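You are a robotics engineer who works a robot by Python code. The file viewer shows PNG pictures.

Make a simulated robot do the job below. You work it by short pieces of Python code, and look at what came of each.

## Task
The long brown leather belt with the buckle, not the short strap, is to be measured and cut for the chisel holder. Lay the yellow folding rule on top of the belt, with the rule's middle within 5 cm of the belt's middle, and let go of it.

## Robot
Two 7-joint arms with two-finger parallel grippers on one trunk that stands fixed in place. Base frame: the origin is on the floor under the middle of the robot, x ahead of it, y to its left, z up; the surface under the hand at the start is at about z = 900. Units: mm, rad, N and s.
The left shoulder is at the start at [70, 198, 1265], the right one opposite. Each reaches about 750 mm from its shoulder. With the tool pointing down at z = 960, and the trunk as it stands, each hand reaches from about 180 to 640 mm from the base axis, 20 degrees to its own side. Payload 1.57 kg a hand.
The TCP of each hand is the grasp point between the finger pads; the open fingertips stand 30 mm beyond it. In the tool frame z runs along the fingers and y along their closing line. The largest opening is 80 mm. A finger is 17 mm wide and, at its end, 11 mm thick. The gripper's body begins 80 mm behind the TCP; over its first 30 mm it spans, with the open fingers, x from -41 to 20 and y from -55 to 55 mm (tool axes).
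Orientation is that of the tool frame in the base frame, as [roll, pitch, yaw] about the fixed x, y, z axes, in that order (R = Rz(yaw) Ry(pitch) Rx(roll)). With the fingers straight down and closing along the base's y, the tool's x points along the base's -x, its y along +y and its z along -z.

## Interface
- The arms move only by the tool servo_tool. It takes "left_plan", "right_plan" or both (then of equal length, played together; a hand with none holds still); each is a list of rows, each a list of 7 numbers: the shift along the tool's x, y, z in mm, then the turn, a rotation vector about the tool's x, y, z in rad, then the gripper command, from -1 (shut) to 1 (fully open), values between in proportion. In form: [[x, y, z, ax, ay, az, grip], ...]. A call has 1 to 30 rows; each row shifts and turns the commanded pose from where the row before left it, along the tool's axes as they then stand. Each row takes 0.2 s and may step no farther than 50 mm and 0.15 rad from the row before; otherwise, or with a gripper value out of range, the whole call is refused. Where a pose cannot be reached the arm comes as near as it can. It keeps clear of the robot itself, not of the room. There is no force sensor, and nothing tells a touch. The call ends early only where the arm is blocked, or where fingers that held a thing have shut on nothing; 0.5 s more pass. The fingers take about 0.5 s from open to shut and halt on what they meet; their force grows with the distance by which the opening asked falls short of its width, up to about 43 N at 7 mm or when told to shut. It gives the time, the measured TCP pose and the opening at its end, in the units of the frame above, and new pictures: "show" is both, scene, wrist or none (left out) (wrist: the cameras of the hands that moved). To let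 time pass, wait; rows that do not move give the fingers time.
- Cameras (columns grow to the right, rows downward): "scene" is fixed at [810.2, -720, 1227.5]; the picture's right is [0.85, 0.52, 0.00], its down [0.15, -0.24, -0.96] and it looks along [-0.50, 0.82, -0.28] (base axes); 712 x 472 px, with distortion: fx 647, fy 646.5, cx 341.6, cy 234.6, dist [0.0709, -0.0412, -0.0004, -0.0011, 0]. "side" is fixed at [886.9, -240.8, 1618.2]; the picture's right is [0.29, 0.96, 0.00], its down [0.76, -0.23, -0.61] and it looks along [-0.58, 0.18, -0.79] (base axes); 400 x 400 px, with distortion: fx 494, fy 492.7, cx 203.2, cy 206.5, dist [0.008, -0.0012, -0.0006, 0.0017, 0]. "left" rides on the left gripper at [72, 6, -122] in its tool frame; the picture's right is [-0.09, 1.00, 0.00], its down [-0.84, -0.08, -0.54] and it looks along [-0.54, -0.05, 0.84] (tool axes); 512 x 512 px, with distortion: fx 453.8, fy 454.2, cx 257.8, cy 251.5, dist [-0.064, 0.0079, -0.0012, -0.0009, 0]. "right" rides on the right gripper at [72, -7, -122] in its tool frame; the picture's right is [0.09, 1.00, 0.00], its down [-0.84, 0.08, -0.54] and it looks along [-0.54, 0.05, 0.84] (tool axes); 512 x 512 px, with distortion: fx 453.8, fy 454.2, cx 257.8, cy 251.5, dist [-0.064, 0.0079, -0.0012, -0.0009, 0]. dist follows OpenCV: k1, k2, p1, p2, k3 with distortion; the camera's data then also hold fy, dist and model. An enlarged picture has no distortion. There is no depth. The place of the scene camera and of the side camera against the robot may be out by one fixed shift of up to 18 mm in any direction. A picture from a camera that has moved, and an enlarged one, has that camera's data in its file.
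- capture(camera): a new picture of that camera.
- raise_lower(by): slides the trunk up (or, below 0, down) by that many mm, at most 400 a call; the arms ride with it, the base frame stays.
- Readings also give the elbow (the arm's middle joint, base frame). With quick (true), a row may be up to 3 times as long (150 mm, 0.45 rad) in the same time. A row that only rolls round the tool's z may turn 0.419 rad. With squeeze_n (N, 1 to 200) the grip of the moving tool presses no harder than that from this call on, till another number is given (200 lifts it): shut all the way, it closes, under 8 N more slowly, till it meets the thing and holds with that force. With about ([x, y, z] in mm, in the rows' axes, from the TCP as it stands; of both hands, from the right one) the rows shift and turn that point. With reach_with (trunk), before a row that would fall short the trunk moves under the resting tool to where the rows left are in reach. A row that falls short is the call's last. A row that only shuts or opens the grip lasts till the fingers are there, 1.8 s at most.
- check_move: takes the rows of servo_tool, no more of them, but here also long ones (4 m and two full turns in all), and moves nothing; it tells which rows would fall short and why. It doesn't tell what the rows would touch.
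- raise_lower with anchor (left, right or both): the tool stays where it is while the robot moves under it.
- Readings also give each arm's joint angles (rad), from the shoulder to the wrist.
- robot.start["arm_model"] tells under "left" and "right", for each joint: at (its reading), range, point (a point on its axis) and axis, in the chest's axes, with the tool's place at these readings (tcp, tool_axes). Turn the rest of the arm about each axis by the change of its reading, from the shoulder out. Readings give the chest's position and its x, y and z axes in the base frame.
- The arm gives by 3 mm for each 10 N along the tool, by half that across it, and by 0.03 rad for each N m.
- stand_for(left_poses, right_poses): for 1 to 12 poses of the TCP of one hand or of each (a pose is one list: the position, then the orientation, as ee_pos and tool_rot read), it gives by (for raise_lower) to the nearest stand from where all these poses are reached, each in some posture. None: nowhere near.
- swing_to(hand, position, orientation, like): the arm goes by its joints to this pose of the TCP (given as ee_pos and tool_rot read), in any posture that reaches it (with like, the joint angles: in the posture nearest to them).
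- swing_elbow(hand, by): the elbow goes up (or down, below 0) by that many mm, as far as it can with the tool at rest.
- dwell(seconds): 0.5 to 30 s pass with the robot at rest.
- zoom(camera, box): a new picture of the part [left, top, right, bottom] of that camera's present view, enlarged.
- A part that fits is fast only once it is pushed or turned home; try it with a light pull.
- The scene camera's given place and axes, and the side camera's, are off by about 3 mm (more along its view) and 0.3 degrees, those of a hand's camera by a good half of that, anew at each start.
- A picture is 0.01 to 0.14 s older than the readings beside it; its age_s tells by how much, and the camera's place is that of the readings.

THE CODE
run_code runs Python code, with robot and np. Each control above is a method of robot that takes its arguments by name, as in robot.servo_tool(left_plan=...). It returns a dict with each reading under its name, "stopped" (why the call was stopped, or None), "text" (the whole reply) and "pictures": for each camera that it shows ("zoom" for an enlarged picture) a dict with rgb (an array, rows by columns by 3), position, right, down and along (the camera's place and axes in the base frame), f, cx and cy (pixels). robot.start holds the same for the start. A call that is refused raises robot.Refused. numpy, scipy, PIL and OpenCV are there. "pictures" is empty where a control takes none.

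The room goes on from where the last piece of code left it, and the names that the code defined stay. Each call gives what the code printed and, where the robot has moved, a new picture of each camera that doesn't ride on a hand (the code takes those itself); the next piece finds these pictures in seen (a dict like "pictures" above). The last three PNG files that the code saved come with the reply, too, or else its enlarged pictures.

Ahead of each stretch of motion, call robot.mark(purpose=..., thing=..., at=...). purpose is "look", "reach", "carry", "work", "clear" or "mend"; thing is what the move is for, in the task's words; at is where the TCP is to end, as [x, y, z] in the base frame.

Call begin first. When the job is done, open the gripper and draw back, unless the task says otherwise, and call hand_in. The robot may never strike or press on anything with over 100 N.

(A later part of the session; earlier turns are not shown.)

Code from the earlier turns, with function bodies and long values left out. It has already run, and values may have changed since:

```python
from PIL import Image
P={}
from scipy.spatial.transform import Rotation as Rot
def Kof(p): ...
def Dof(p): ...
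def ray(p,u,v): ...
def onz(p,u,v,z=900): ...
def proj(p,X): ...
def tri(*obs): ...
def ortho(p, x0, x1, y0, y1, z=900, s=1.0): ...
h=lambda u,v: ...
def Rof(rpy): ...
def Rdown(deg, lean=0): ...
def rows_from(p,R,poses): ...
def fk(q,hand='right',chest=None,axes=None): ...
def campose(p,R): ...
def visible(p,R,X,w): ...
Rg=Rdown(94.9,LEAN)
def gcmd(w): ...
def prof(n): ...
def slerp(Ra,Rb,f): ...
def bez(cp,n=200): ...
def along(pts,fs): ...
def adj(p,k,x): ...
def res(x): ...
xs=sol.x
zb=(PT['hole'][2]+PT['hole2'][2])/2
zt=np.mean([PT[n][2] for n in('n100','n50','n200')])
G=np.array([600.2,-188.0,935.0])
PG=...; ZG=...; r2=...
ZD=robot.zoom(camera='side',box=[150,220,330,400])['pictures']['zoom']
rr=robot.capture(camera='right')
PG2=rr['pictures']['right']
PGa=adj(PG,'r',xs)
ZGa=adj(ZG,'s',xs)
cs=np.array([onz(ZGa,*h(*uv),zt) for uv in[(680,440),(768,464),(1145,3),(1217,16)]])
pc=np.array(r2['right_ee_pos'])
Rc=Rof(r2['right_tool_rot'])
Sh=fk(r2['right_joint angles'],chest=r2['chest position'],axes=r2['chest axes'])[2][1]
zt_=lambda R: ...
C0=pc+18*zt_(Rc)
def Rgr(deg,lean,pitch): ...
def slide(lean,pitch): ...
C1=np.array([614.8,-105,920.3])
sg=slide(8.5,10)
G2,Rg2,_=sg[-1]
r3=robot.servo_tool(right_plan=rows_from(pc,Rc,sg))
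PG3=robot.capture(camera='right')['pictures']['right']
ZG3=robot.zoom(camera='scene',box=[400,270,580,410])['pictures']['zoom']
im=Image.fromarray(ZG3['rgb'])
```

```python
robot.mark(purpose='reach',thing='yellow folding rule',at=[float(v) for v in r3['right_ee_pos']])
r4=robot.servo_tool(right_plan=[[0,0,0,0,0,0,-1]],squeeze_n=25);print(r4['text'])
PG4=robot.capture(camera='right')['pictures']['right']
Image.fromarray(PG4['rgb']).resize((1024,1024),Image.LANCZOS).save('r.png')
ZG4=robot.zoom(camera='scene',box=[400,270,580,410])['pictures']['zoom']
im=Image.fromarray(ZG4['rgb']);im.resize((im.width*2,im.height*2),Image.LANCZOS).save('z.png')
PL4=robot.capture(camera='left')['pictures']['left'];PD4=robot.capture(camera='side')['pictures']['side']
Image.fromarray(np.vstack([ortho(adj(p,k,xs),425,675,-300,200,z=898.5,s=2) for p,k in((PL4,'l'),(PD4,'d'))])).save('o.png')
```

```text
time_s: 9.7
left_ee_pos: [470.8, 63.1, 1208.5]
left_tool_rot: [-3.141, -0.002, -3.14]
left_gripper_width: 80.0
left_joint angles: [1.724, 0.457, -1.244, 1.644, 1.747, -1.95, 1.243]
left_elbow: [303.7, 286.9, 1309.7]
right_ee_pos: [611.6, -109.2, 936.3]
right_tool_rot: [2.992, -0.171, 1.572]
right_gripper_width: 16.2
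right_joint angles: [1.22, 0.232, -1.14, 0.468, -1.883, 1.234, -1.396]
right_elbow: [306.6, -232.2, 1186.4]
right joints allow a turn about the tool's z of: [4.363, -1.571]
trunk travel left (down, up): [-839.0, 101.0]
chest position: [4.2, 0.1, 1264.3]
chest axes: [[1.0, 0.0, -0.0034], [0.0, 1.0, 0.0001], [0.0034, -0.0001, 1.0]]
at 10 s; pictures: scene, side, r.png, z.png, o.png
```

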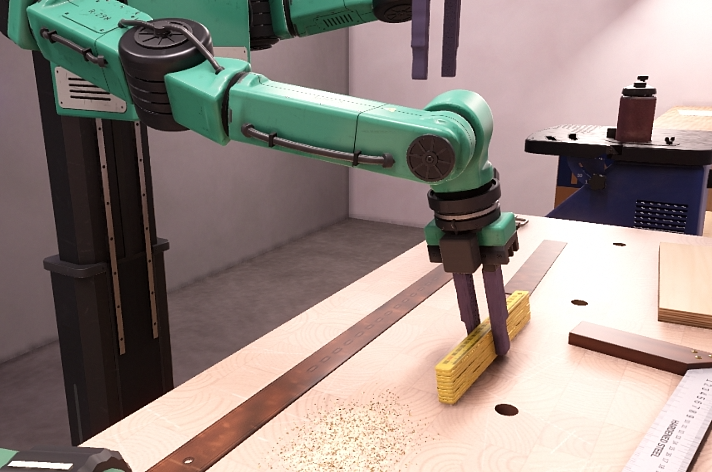

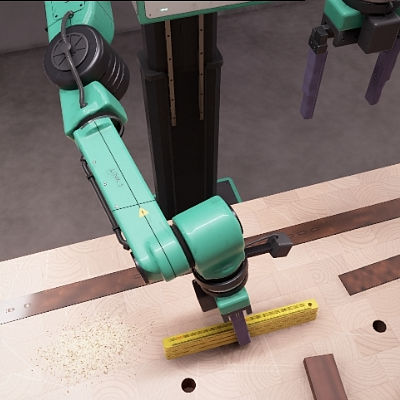

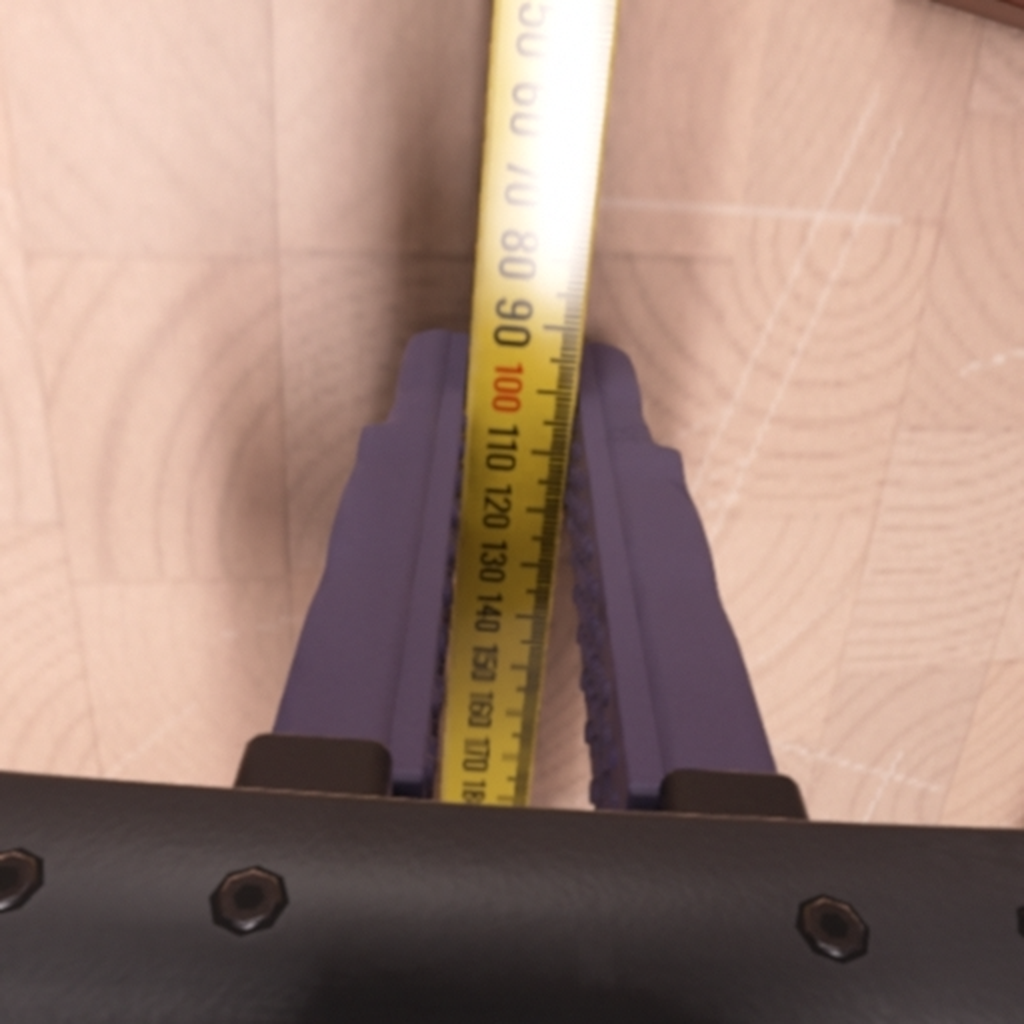

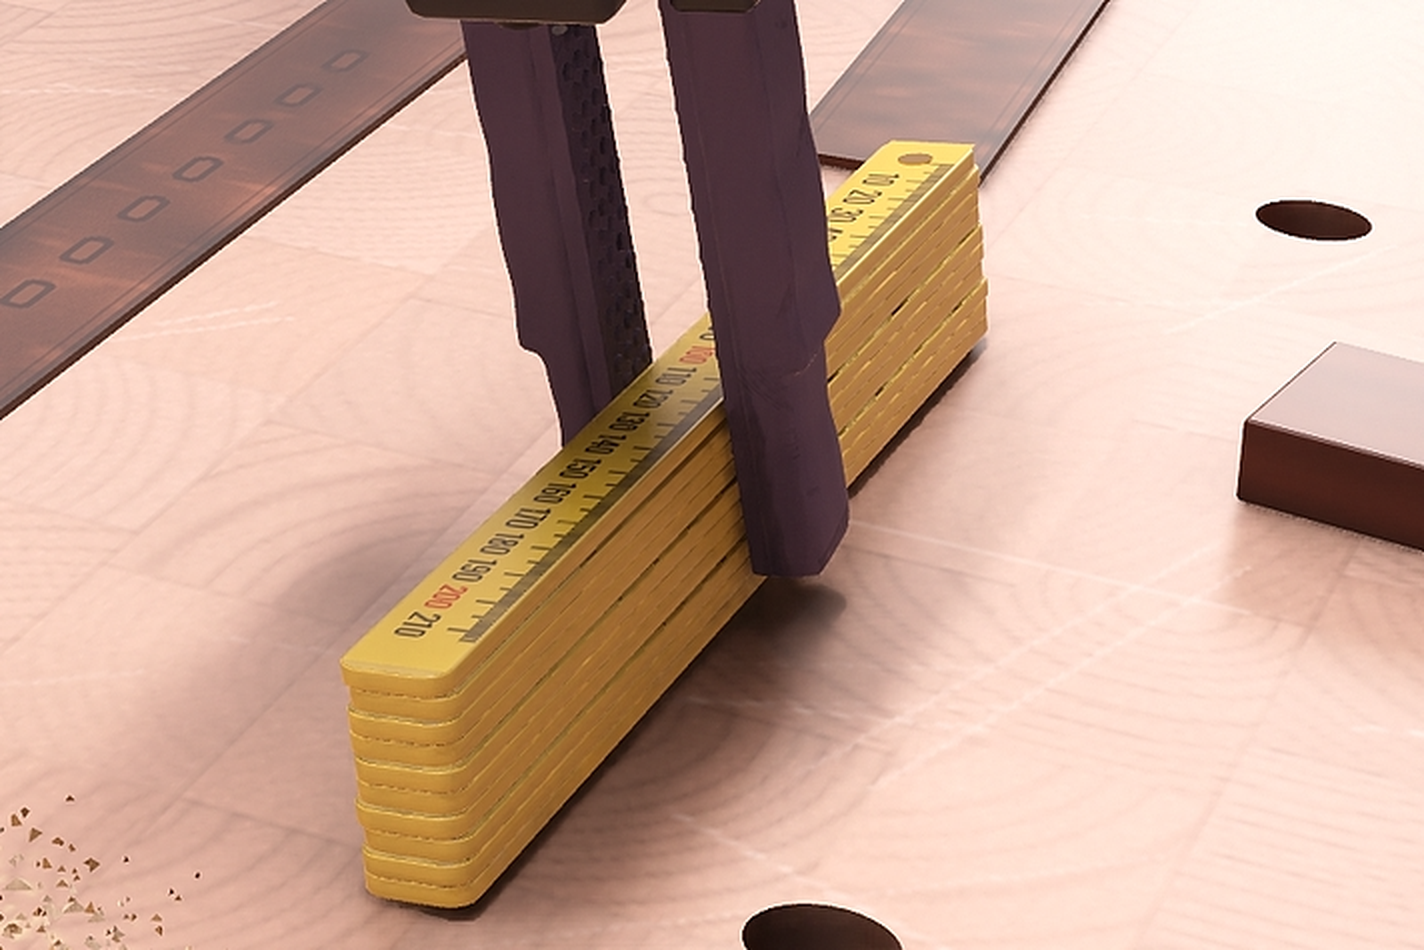

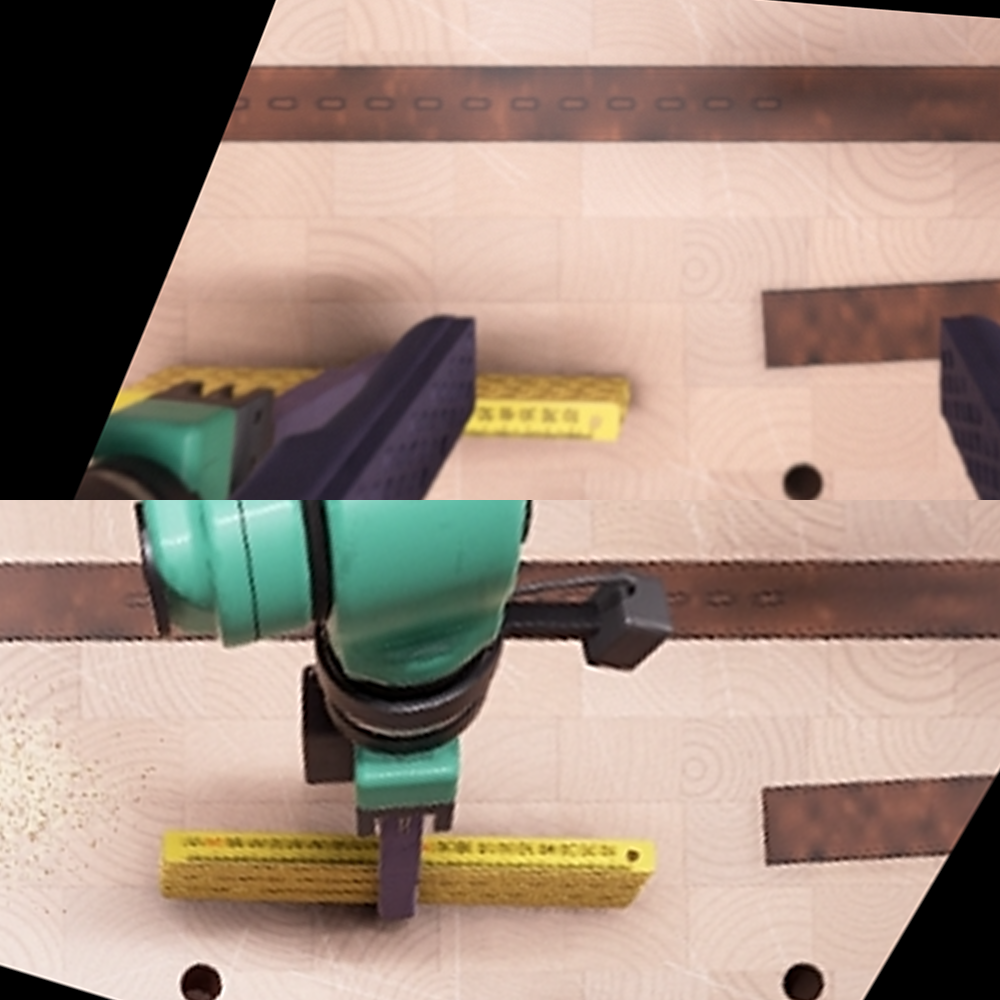

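```python
def chain(p,R,rows):
    for r in rows: p=p+R.apply(r[:3]);R=R*Rot.from_rotvec(r[3:6])
    return p,R
pcmd,Rcmd=chain(G,Rg,rows_from(pc,Rc,sg));print('cmd',pcmd,np.round(Rcmd.as_euler('xyz'),3).tolist())
Rpl=Rgr(90,0,9.9)
T=np.array([475.5,-80.0,938.6]);H=T+[0,0,14]
curve=bez([pcmd,pcmd+[-2,0,62],H+[5,0,45],H])
v=np.array([8,17,25,30,30,27,20,12,6.]);f=np.cumsum(v)/v.sum()
seg=[(q,slerp(Rcmd,Rpl,float(np.clip((a-.04)/.8,0,1))),-1) for q,a in zip(along(curve,f),f)]
print(np.array([s[0] for s in seg]))
rows=rows_from(pcmd,Rcmd,seg)
c=robot.check_move(right_plan=rows_from(pcmd,Rcmd,seg+[(T,Rpl,-1)]));print(c['text'])
if 'every row is in reach' in c['text']:
    robot.mark(purpose='carry',thing='yellow folding rule',at=[float(v) for v in T])
    r5=robot.servo_tool(right_plan=rows);print(r5['text'])
    PG5=robot.capture(camera='right')['pictures']['right']
    Image.fromarray(PG5['rgb']).resize((1024,1024),Image.LANCZOS).save('r.png')
    ZG5=robot.zoom(camera='scene',box=[270,250,450,390])['pictures']['zoom']
    im=Image.fromarray(ZG5['rgb']);im.resize((im.width*2,im.height*2),Image.LANCZOS).save('z.png')
    PL5=robot.capture(camera='left')['pictures']['left']
    Image.fromarray(PL5['rgb']).resize((1024,1024),Image.LANCZOS).save('l.png')
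```

```text
cmd [ 613.1 -108.4  935.3] [2.989, -0.172, 1.574]
[[ 612.  -108.2  943.3]
 [ 604.7 -106.7  958.7]
 [ 585.2 -102.6  974. ]
 [ 556.8  -96.6  982.8]
 [ 527.1  -90.3  983.9]
 [ 500.9  -84.9  978.4]
 [ 483.8  -81.4  968.3]
 [ 477.   -80.2  958.5]
 [ 475.5  -80.   952.6]]
every row is in reach
time_s: 12.6
left_ee_pos: [470.9, 62.9, 1208.4]
left_tool_rot: [-3.141, -0.002, -3.14]
left_gripper_width: 80.0
left_joint angles: [1.724, 0.457, -1.244, 1.642, 1.747, -1.95, 1.243]
left_elbow: [303.7, 286.9, 1309.7]
right_ee_pos: [473.8, -80.4, 952.8]
right_tool_rot: [-3.141, -0.173, 1.57]
right_gripper_width: 16.2
right_joint angles: [1.061, 0.602, -1.175, 1.361, -1.859, 1.457, -0.902]
right_elbow: [267.8, -317.5, 1167.3]
right joints allow a turn about the tool's z of: [4.014, -2.094]
trunk travel left (down, up): [-839.0, 101.0]
chest position: [4.1, -0.1, 1264.3]
chest axes: [[1.0, 0.0, -0.0033], [0.0, 1.0, 0.0002], [0.0033, -0.0002, 1.0]]
at 13 s; pictures: scene, side, r.png, z.png, l.png
```

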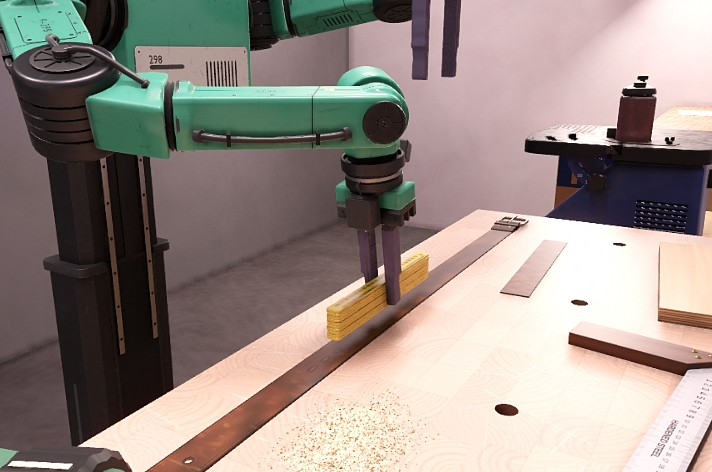

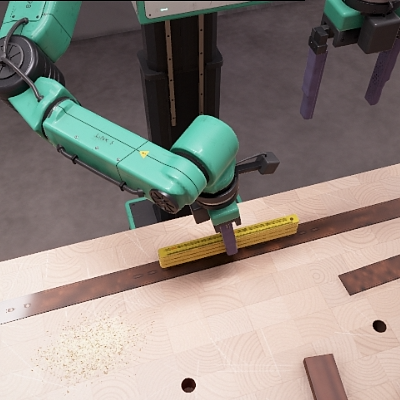

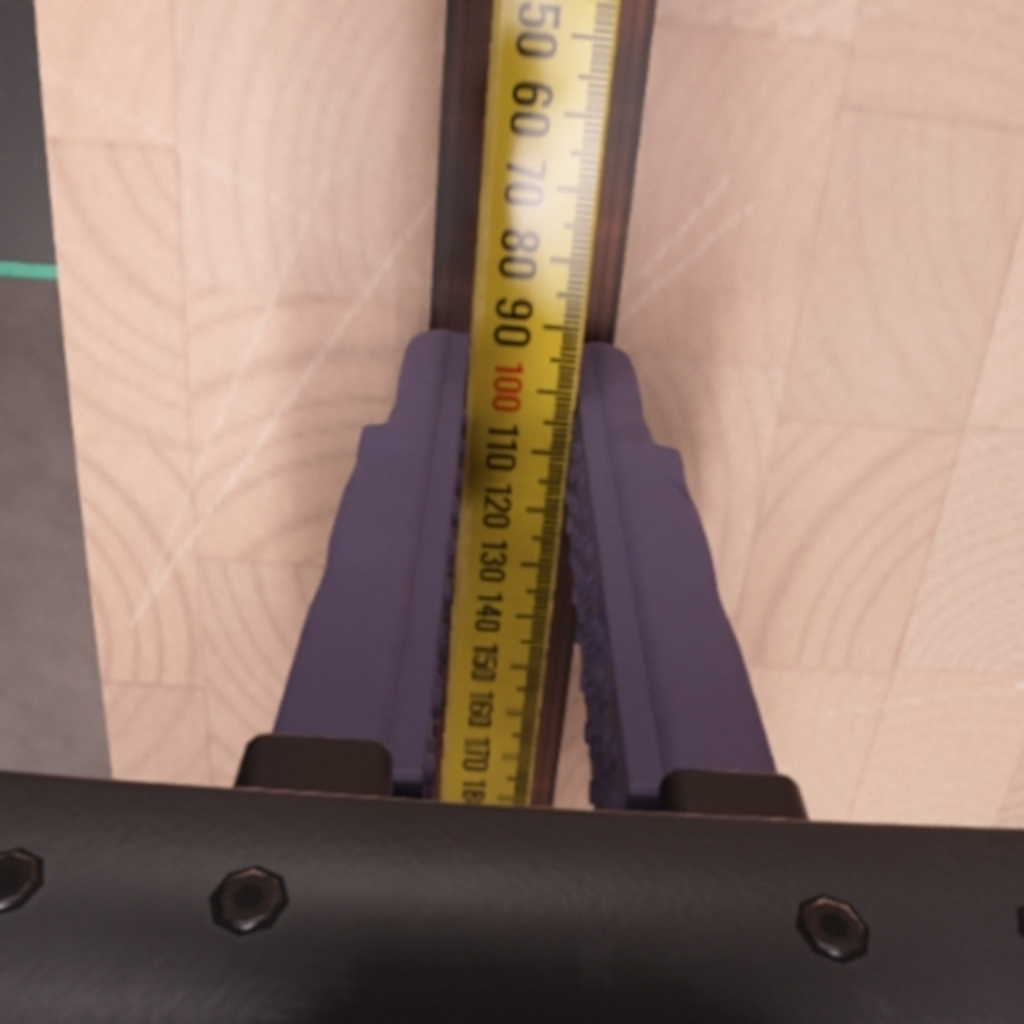

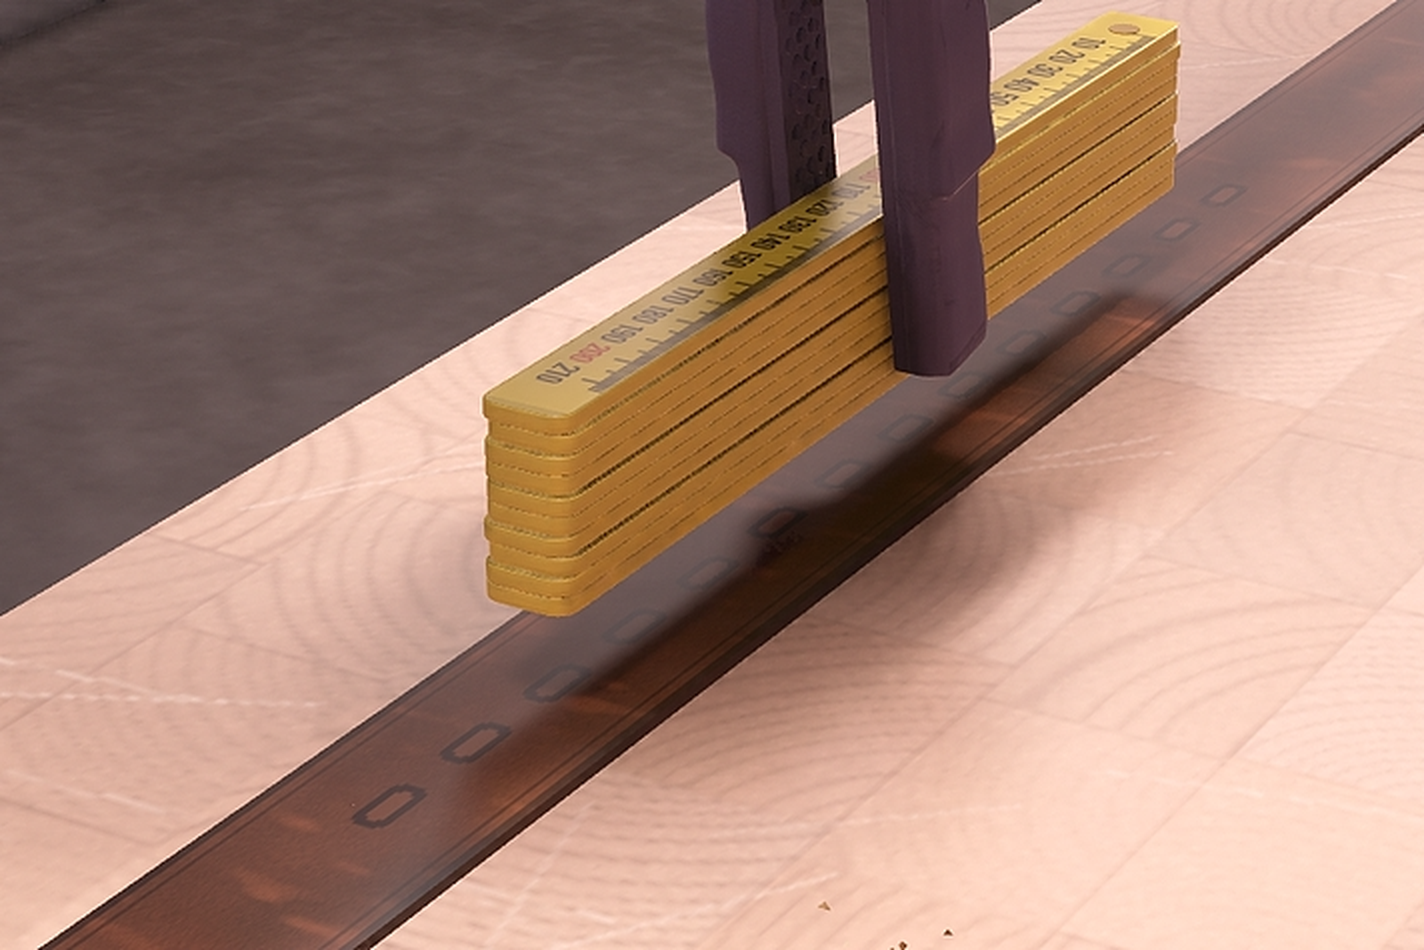

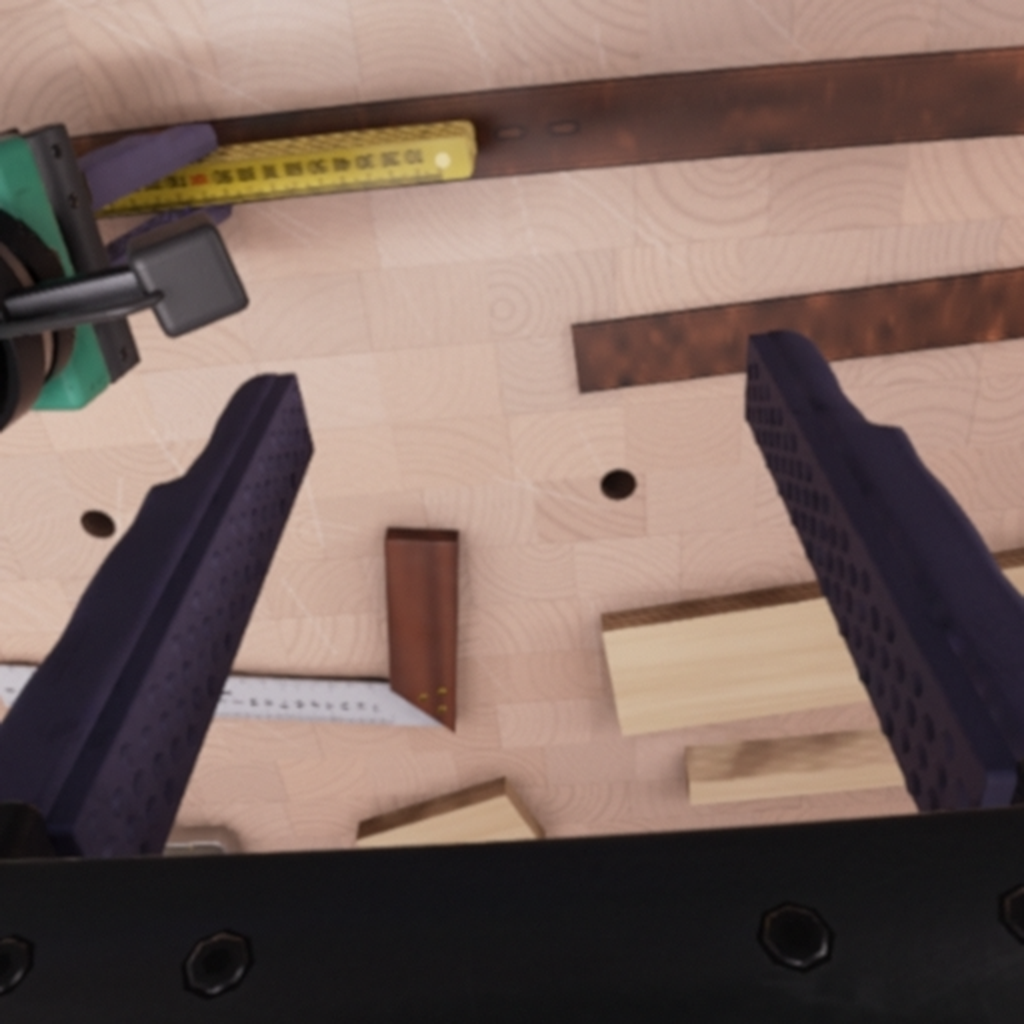

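```python
def onx(p,u,v,x):
    o,d=ray(p,u,v); return o+d*(x-o[0])/d[0]
Za5=adj(ZG5,'s',xs)
print('bottom edge',onx(Za5,*h(585,607),481.8),onx(Za5,*h(1165,194),481.8),'marks',onx(Za5,*h(389,806),475.2),onx(Za5,*h(1223,196),475.2))
T=np.array([475.8,-80.0,937.2])
seg=[(H+(T-H)*a,Rpl,-1) for a in(.3,.65,.88,1)]
robot.mark(purpose='carry',thing='yellow folding rule',at=[float(v) for v in T])
r6=robot.servo_tool(right_plan=rows_from(H,Rpl,seg));print(r6['text'])
PG6=robot.capture(camera='right')['pictures']['right']
Image.fromarray(PG6['rgb']).resize((1024,1024),Image.LANCZOS).save('r.png')
ZG6=robot.zoom(camera='scene',box=[270,250,450,390])['pictures']['zoom']
im=Image.fromarray(ZG6['rgb']);im.resize((im.width*2,im.height*2),Image.LANCZOS).save('z.png')
```

```text
bottom edge [ 481.8 -183.7  913.6] [481.8  37.7 913.3] marks [ 475.2 -229.7  897.8] [475.2  83.2 897.4]
time_s: 13.7
left_ee_pos: [471.0, 62.7, 1207.2]
left_tool_rot: [3.14, -0.002, -3.14]
left_gripper_width: 80.0
left_joint angles: [1.724, 0.457, -1.244, 1.642, 1.747, -1.95, 1.243]
left_elbow: [303.7, 286.9, 1309.7]
right_ee_pos: [474.5, -80.1, 938.2]
right_tool_rot: [-3.141, -0.173, 1.57]
right_gripper_width: 16.2
right_joint angles: [1.04, 0.593, -1.185, 1.335, -1.871, 1.426, -0.92]
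right_elbow: [266.4, -319.4, 1162.0]
right joints allow a turn about the tool's z of: [4.014, -2.094]
trunk travel left (down, up): [-839.0, 101.0]
chest position: [3.9, -0.2, 1264.3]
chest axes: [[1.0, 0.0, -0.0032], [0.0, 1.0, 0.0003], [0.0032, -0.0003, 1.0]]
at 14 s; pictures: scene, side, r.png, z.png
```

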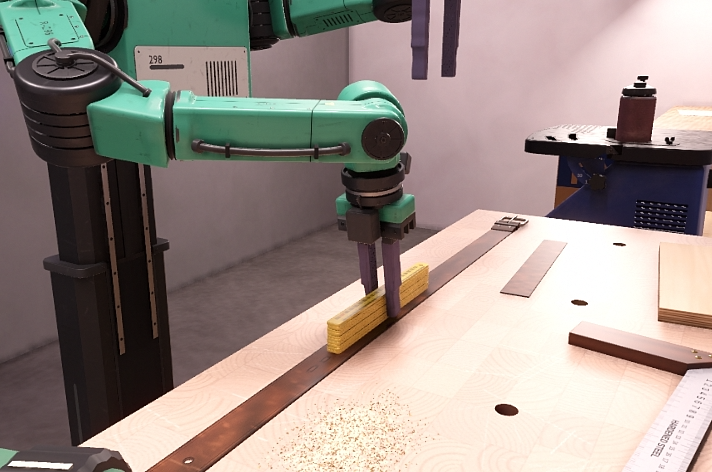

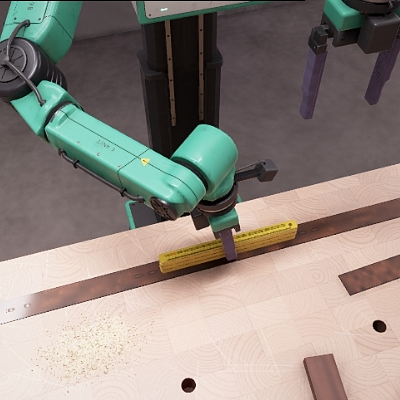

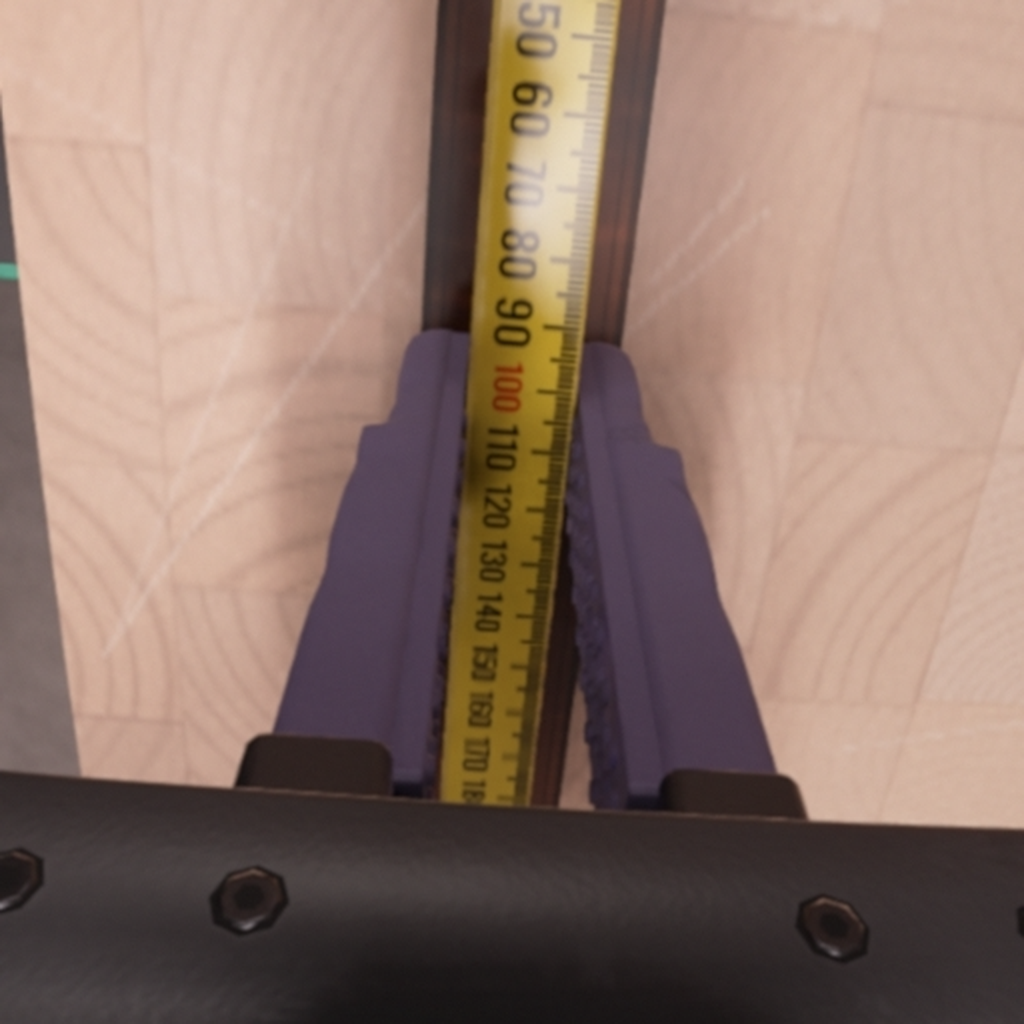

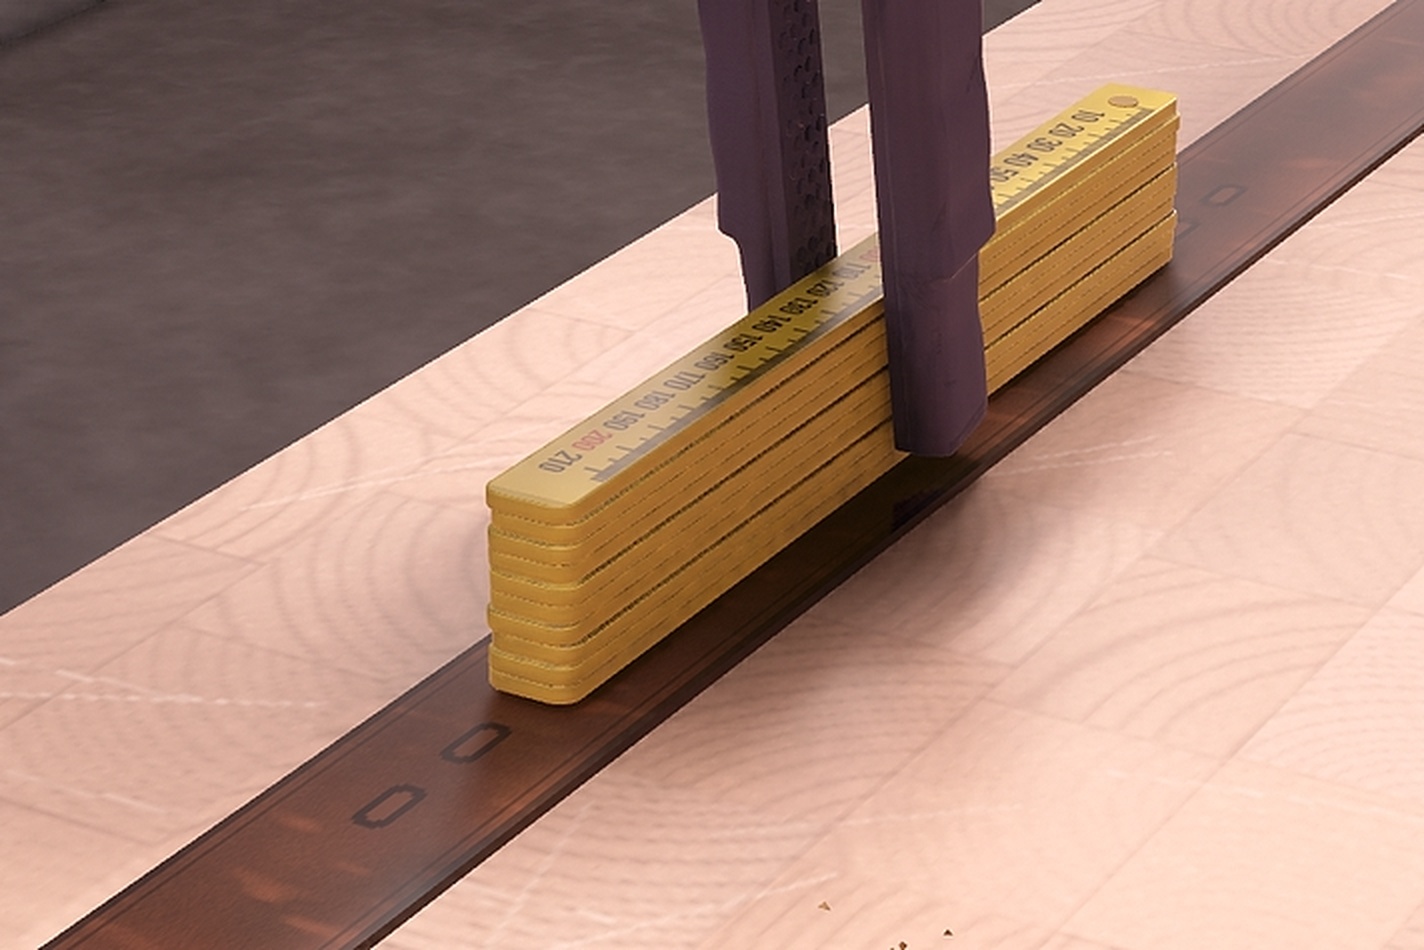

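```python
E=np.array([465,-150,1075.]);up=-zt_(Rpl)
curve=np.vstack([np.linspace(T,T+45*up,45),bez([T+45*up,T+95*up,E])[1:]])
v=np.array([10,22,32,36,32,18,7.]);f=np.cumsum(v)/v.sum()
seg=[(T,Rpl,gcmd(45))]+[(q,Rpl,gcmd(min(80,45+60*a))) for q,a in zip(along(curve,f),f)]
rows=rows_from(T,Rpl,seg);rows[0]=[0,0,0,0,0,0,gcmd(45)]
c=robot.check_move(right_plan=rows);print(c['text'])
if 'every row is in reach' in c['text']:
    robot.mark(purpose='clear',thing='yellow folding rule',at=[float(v) for v in E])
    r7=robot.servo_tool(right_plan=rows);print(r7['text'])
    ZG7=robot.zoom(camera='scene',box=[270,250,450,390])['pictures']['zoom']
    im=Image.fromarray(ZG7['rgb']);im.resize((im.width*2,im.height*2),Image.LANCZOS).save('z.png')
    F={c:robot.capture(camera=c)['pictures'][c] for c in('scene','side','left','right')}
    Image.fromarray(np.vstack([ortho(adj(p,k,xs),370,770,-700,550,z=z) for p,k,z in((P['scene'],'s',898),(F['scene'],'s',898),(P['side'],'d',898),(F['side'],'d',898))])).save('o.png')
    ZD7=robot.zoom(camera='side',box=[140,160,320,340])['pictures']['zoom']
    im=Image.fromarray(ZD7['rgb']);im.resize((im.width*2,im.height*2),Image.LANCZOS).save('zd.png')
```

```text
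every row is in reach
time_s: 16.5
left_ee_pos: [471.0, 62.5, 1207.2]
left_tool_rot: [3.14, -0.002, -3.14]
left_gripper_width: 80.0
left_joint angles: [1.724, 0.457, -1.244, 1.642, 1.747, -1.95, 1.243]
left_elbow: [303.7, 286.9, 1309.7]
right_ee_pos: [463.4, -149.7, 1077.8]
right_tool_rot: [-3.14, -0.176, 1.569]
right_gripper_width: 80.0
right_joint angles: [1.22, 0.836, -1.044, 1.531, -1.676, 1.714, -0.941]
right_elbow: [246.4, -369.2, 1212.0]
right joints allow a turn about the tool's z of: [4.014, -1.92]
trunk travel left (down, up): [-839.0, 101.0]
chest position: [4.2, -1.2, 1264.7]
chest axes: [[1.0, 0.0, -0.0031], [0.0, 1.0, 0.0005], [0.0031, -0.0005, 1.0]]
at 17 s; pictures: scene, side, z.png, o.png, zd.png
```

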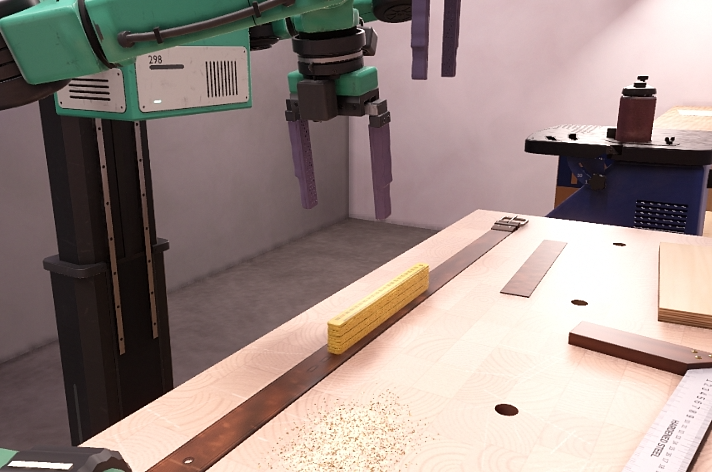

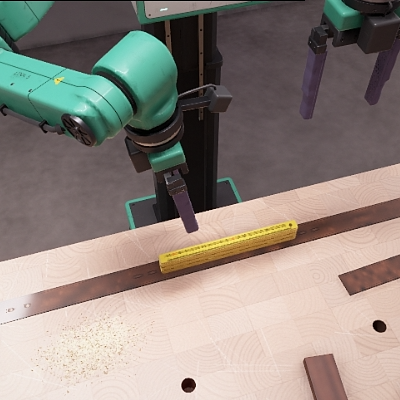

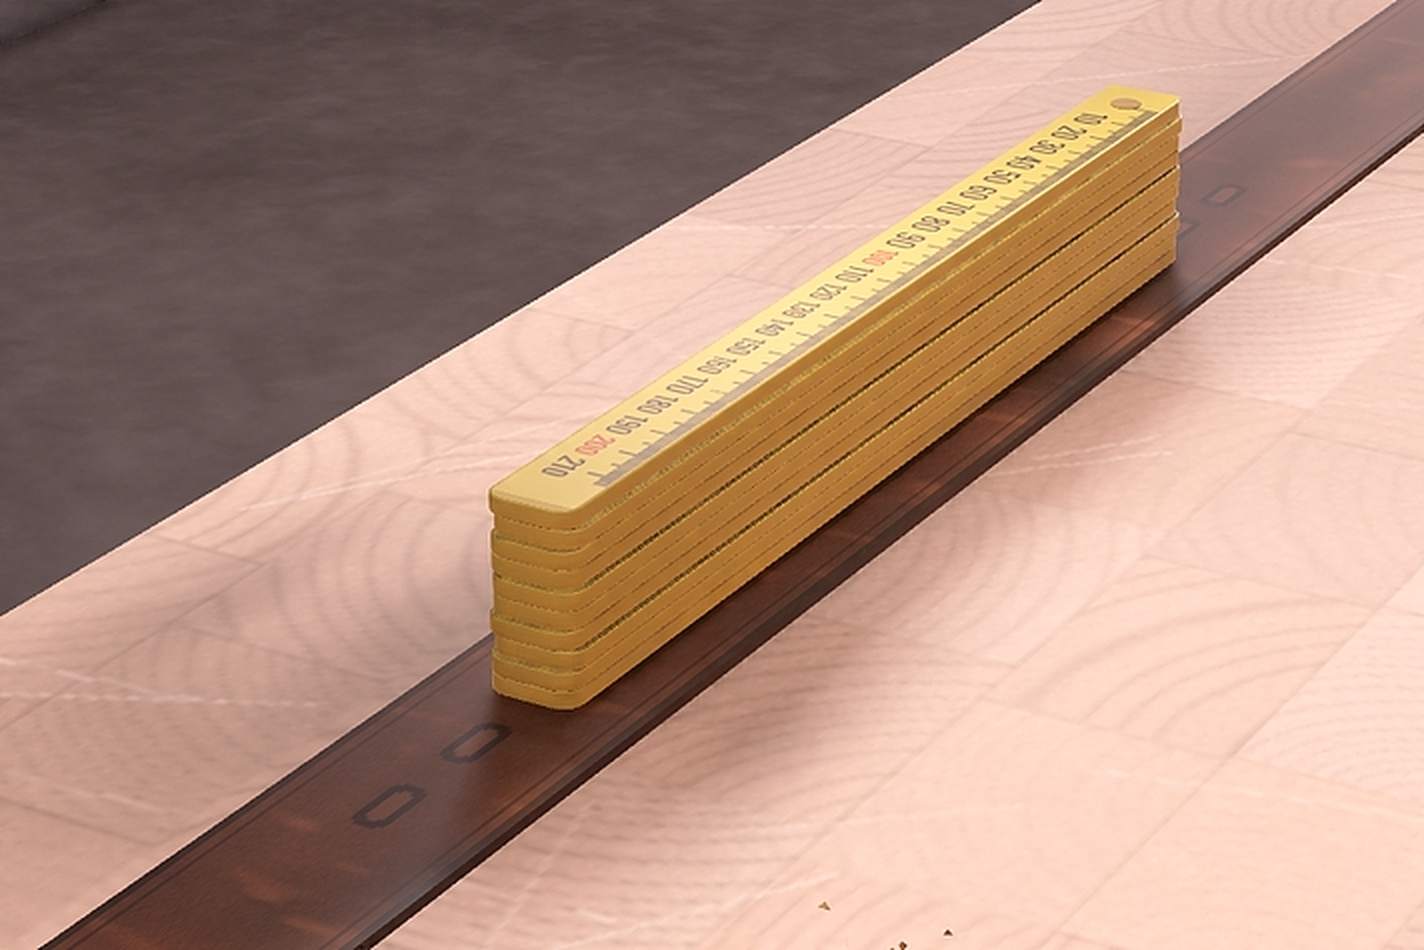

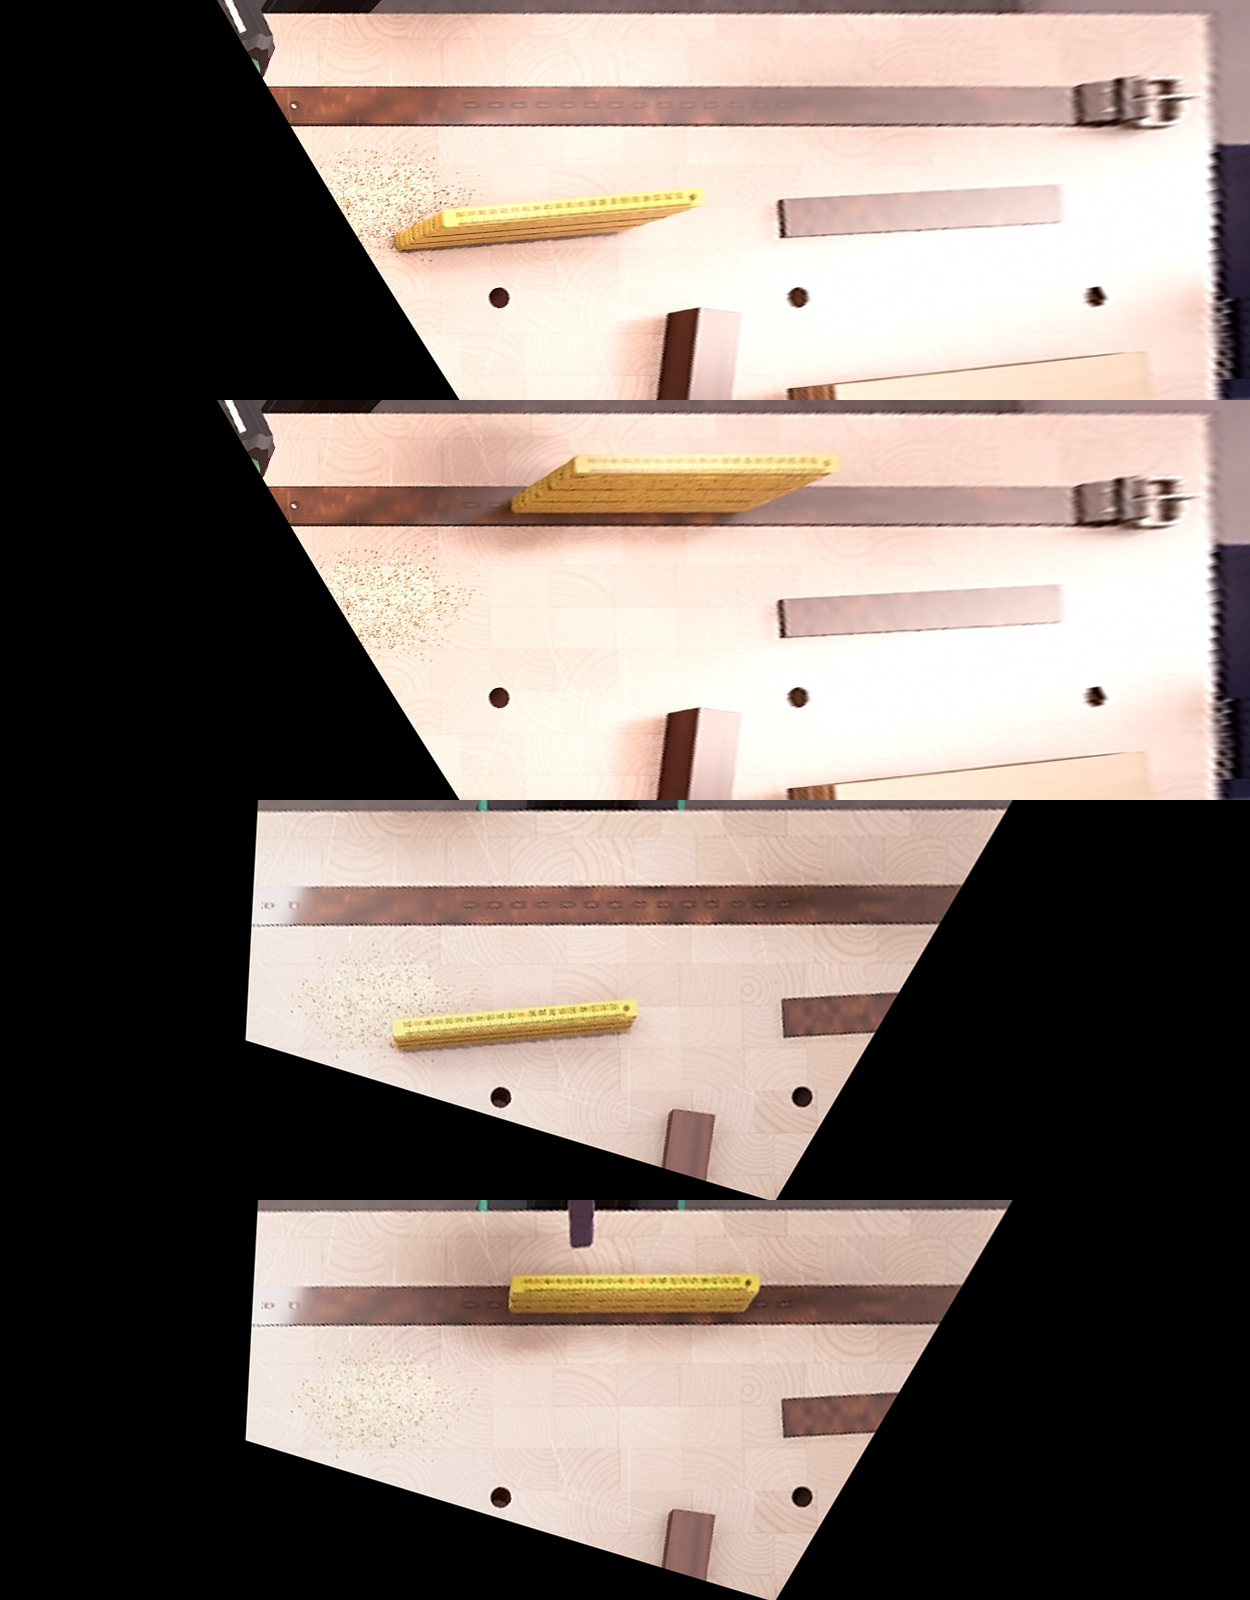

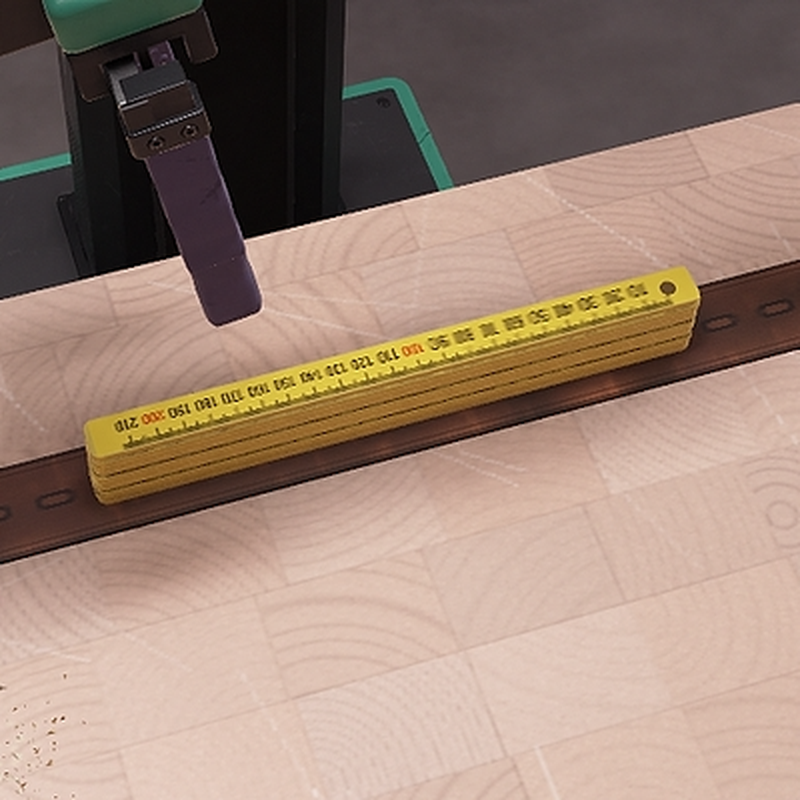

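Request:
hand_in()

```text
Handed in.
```

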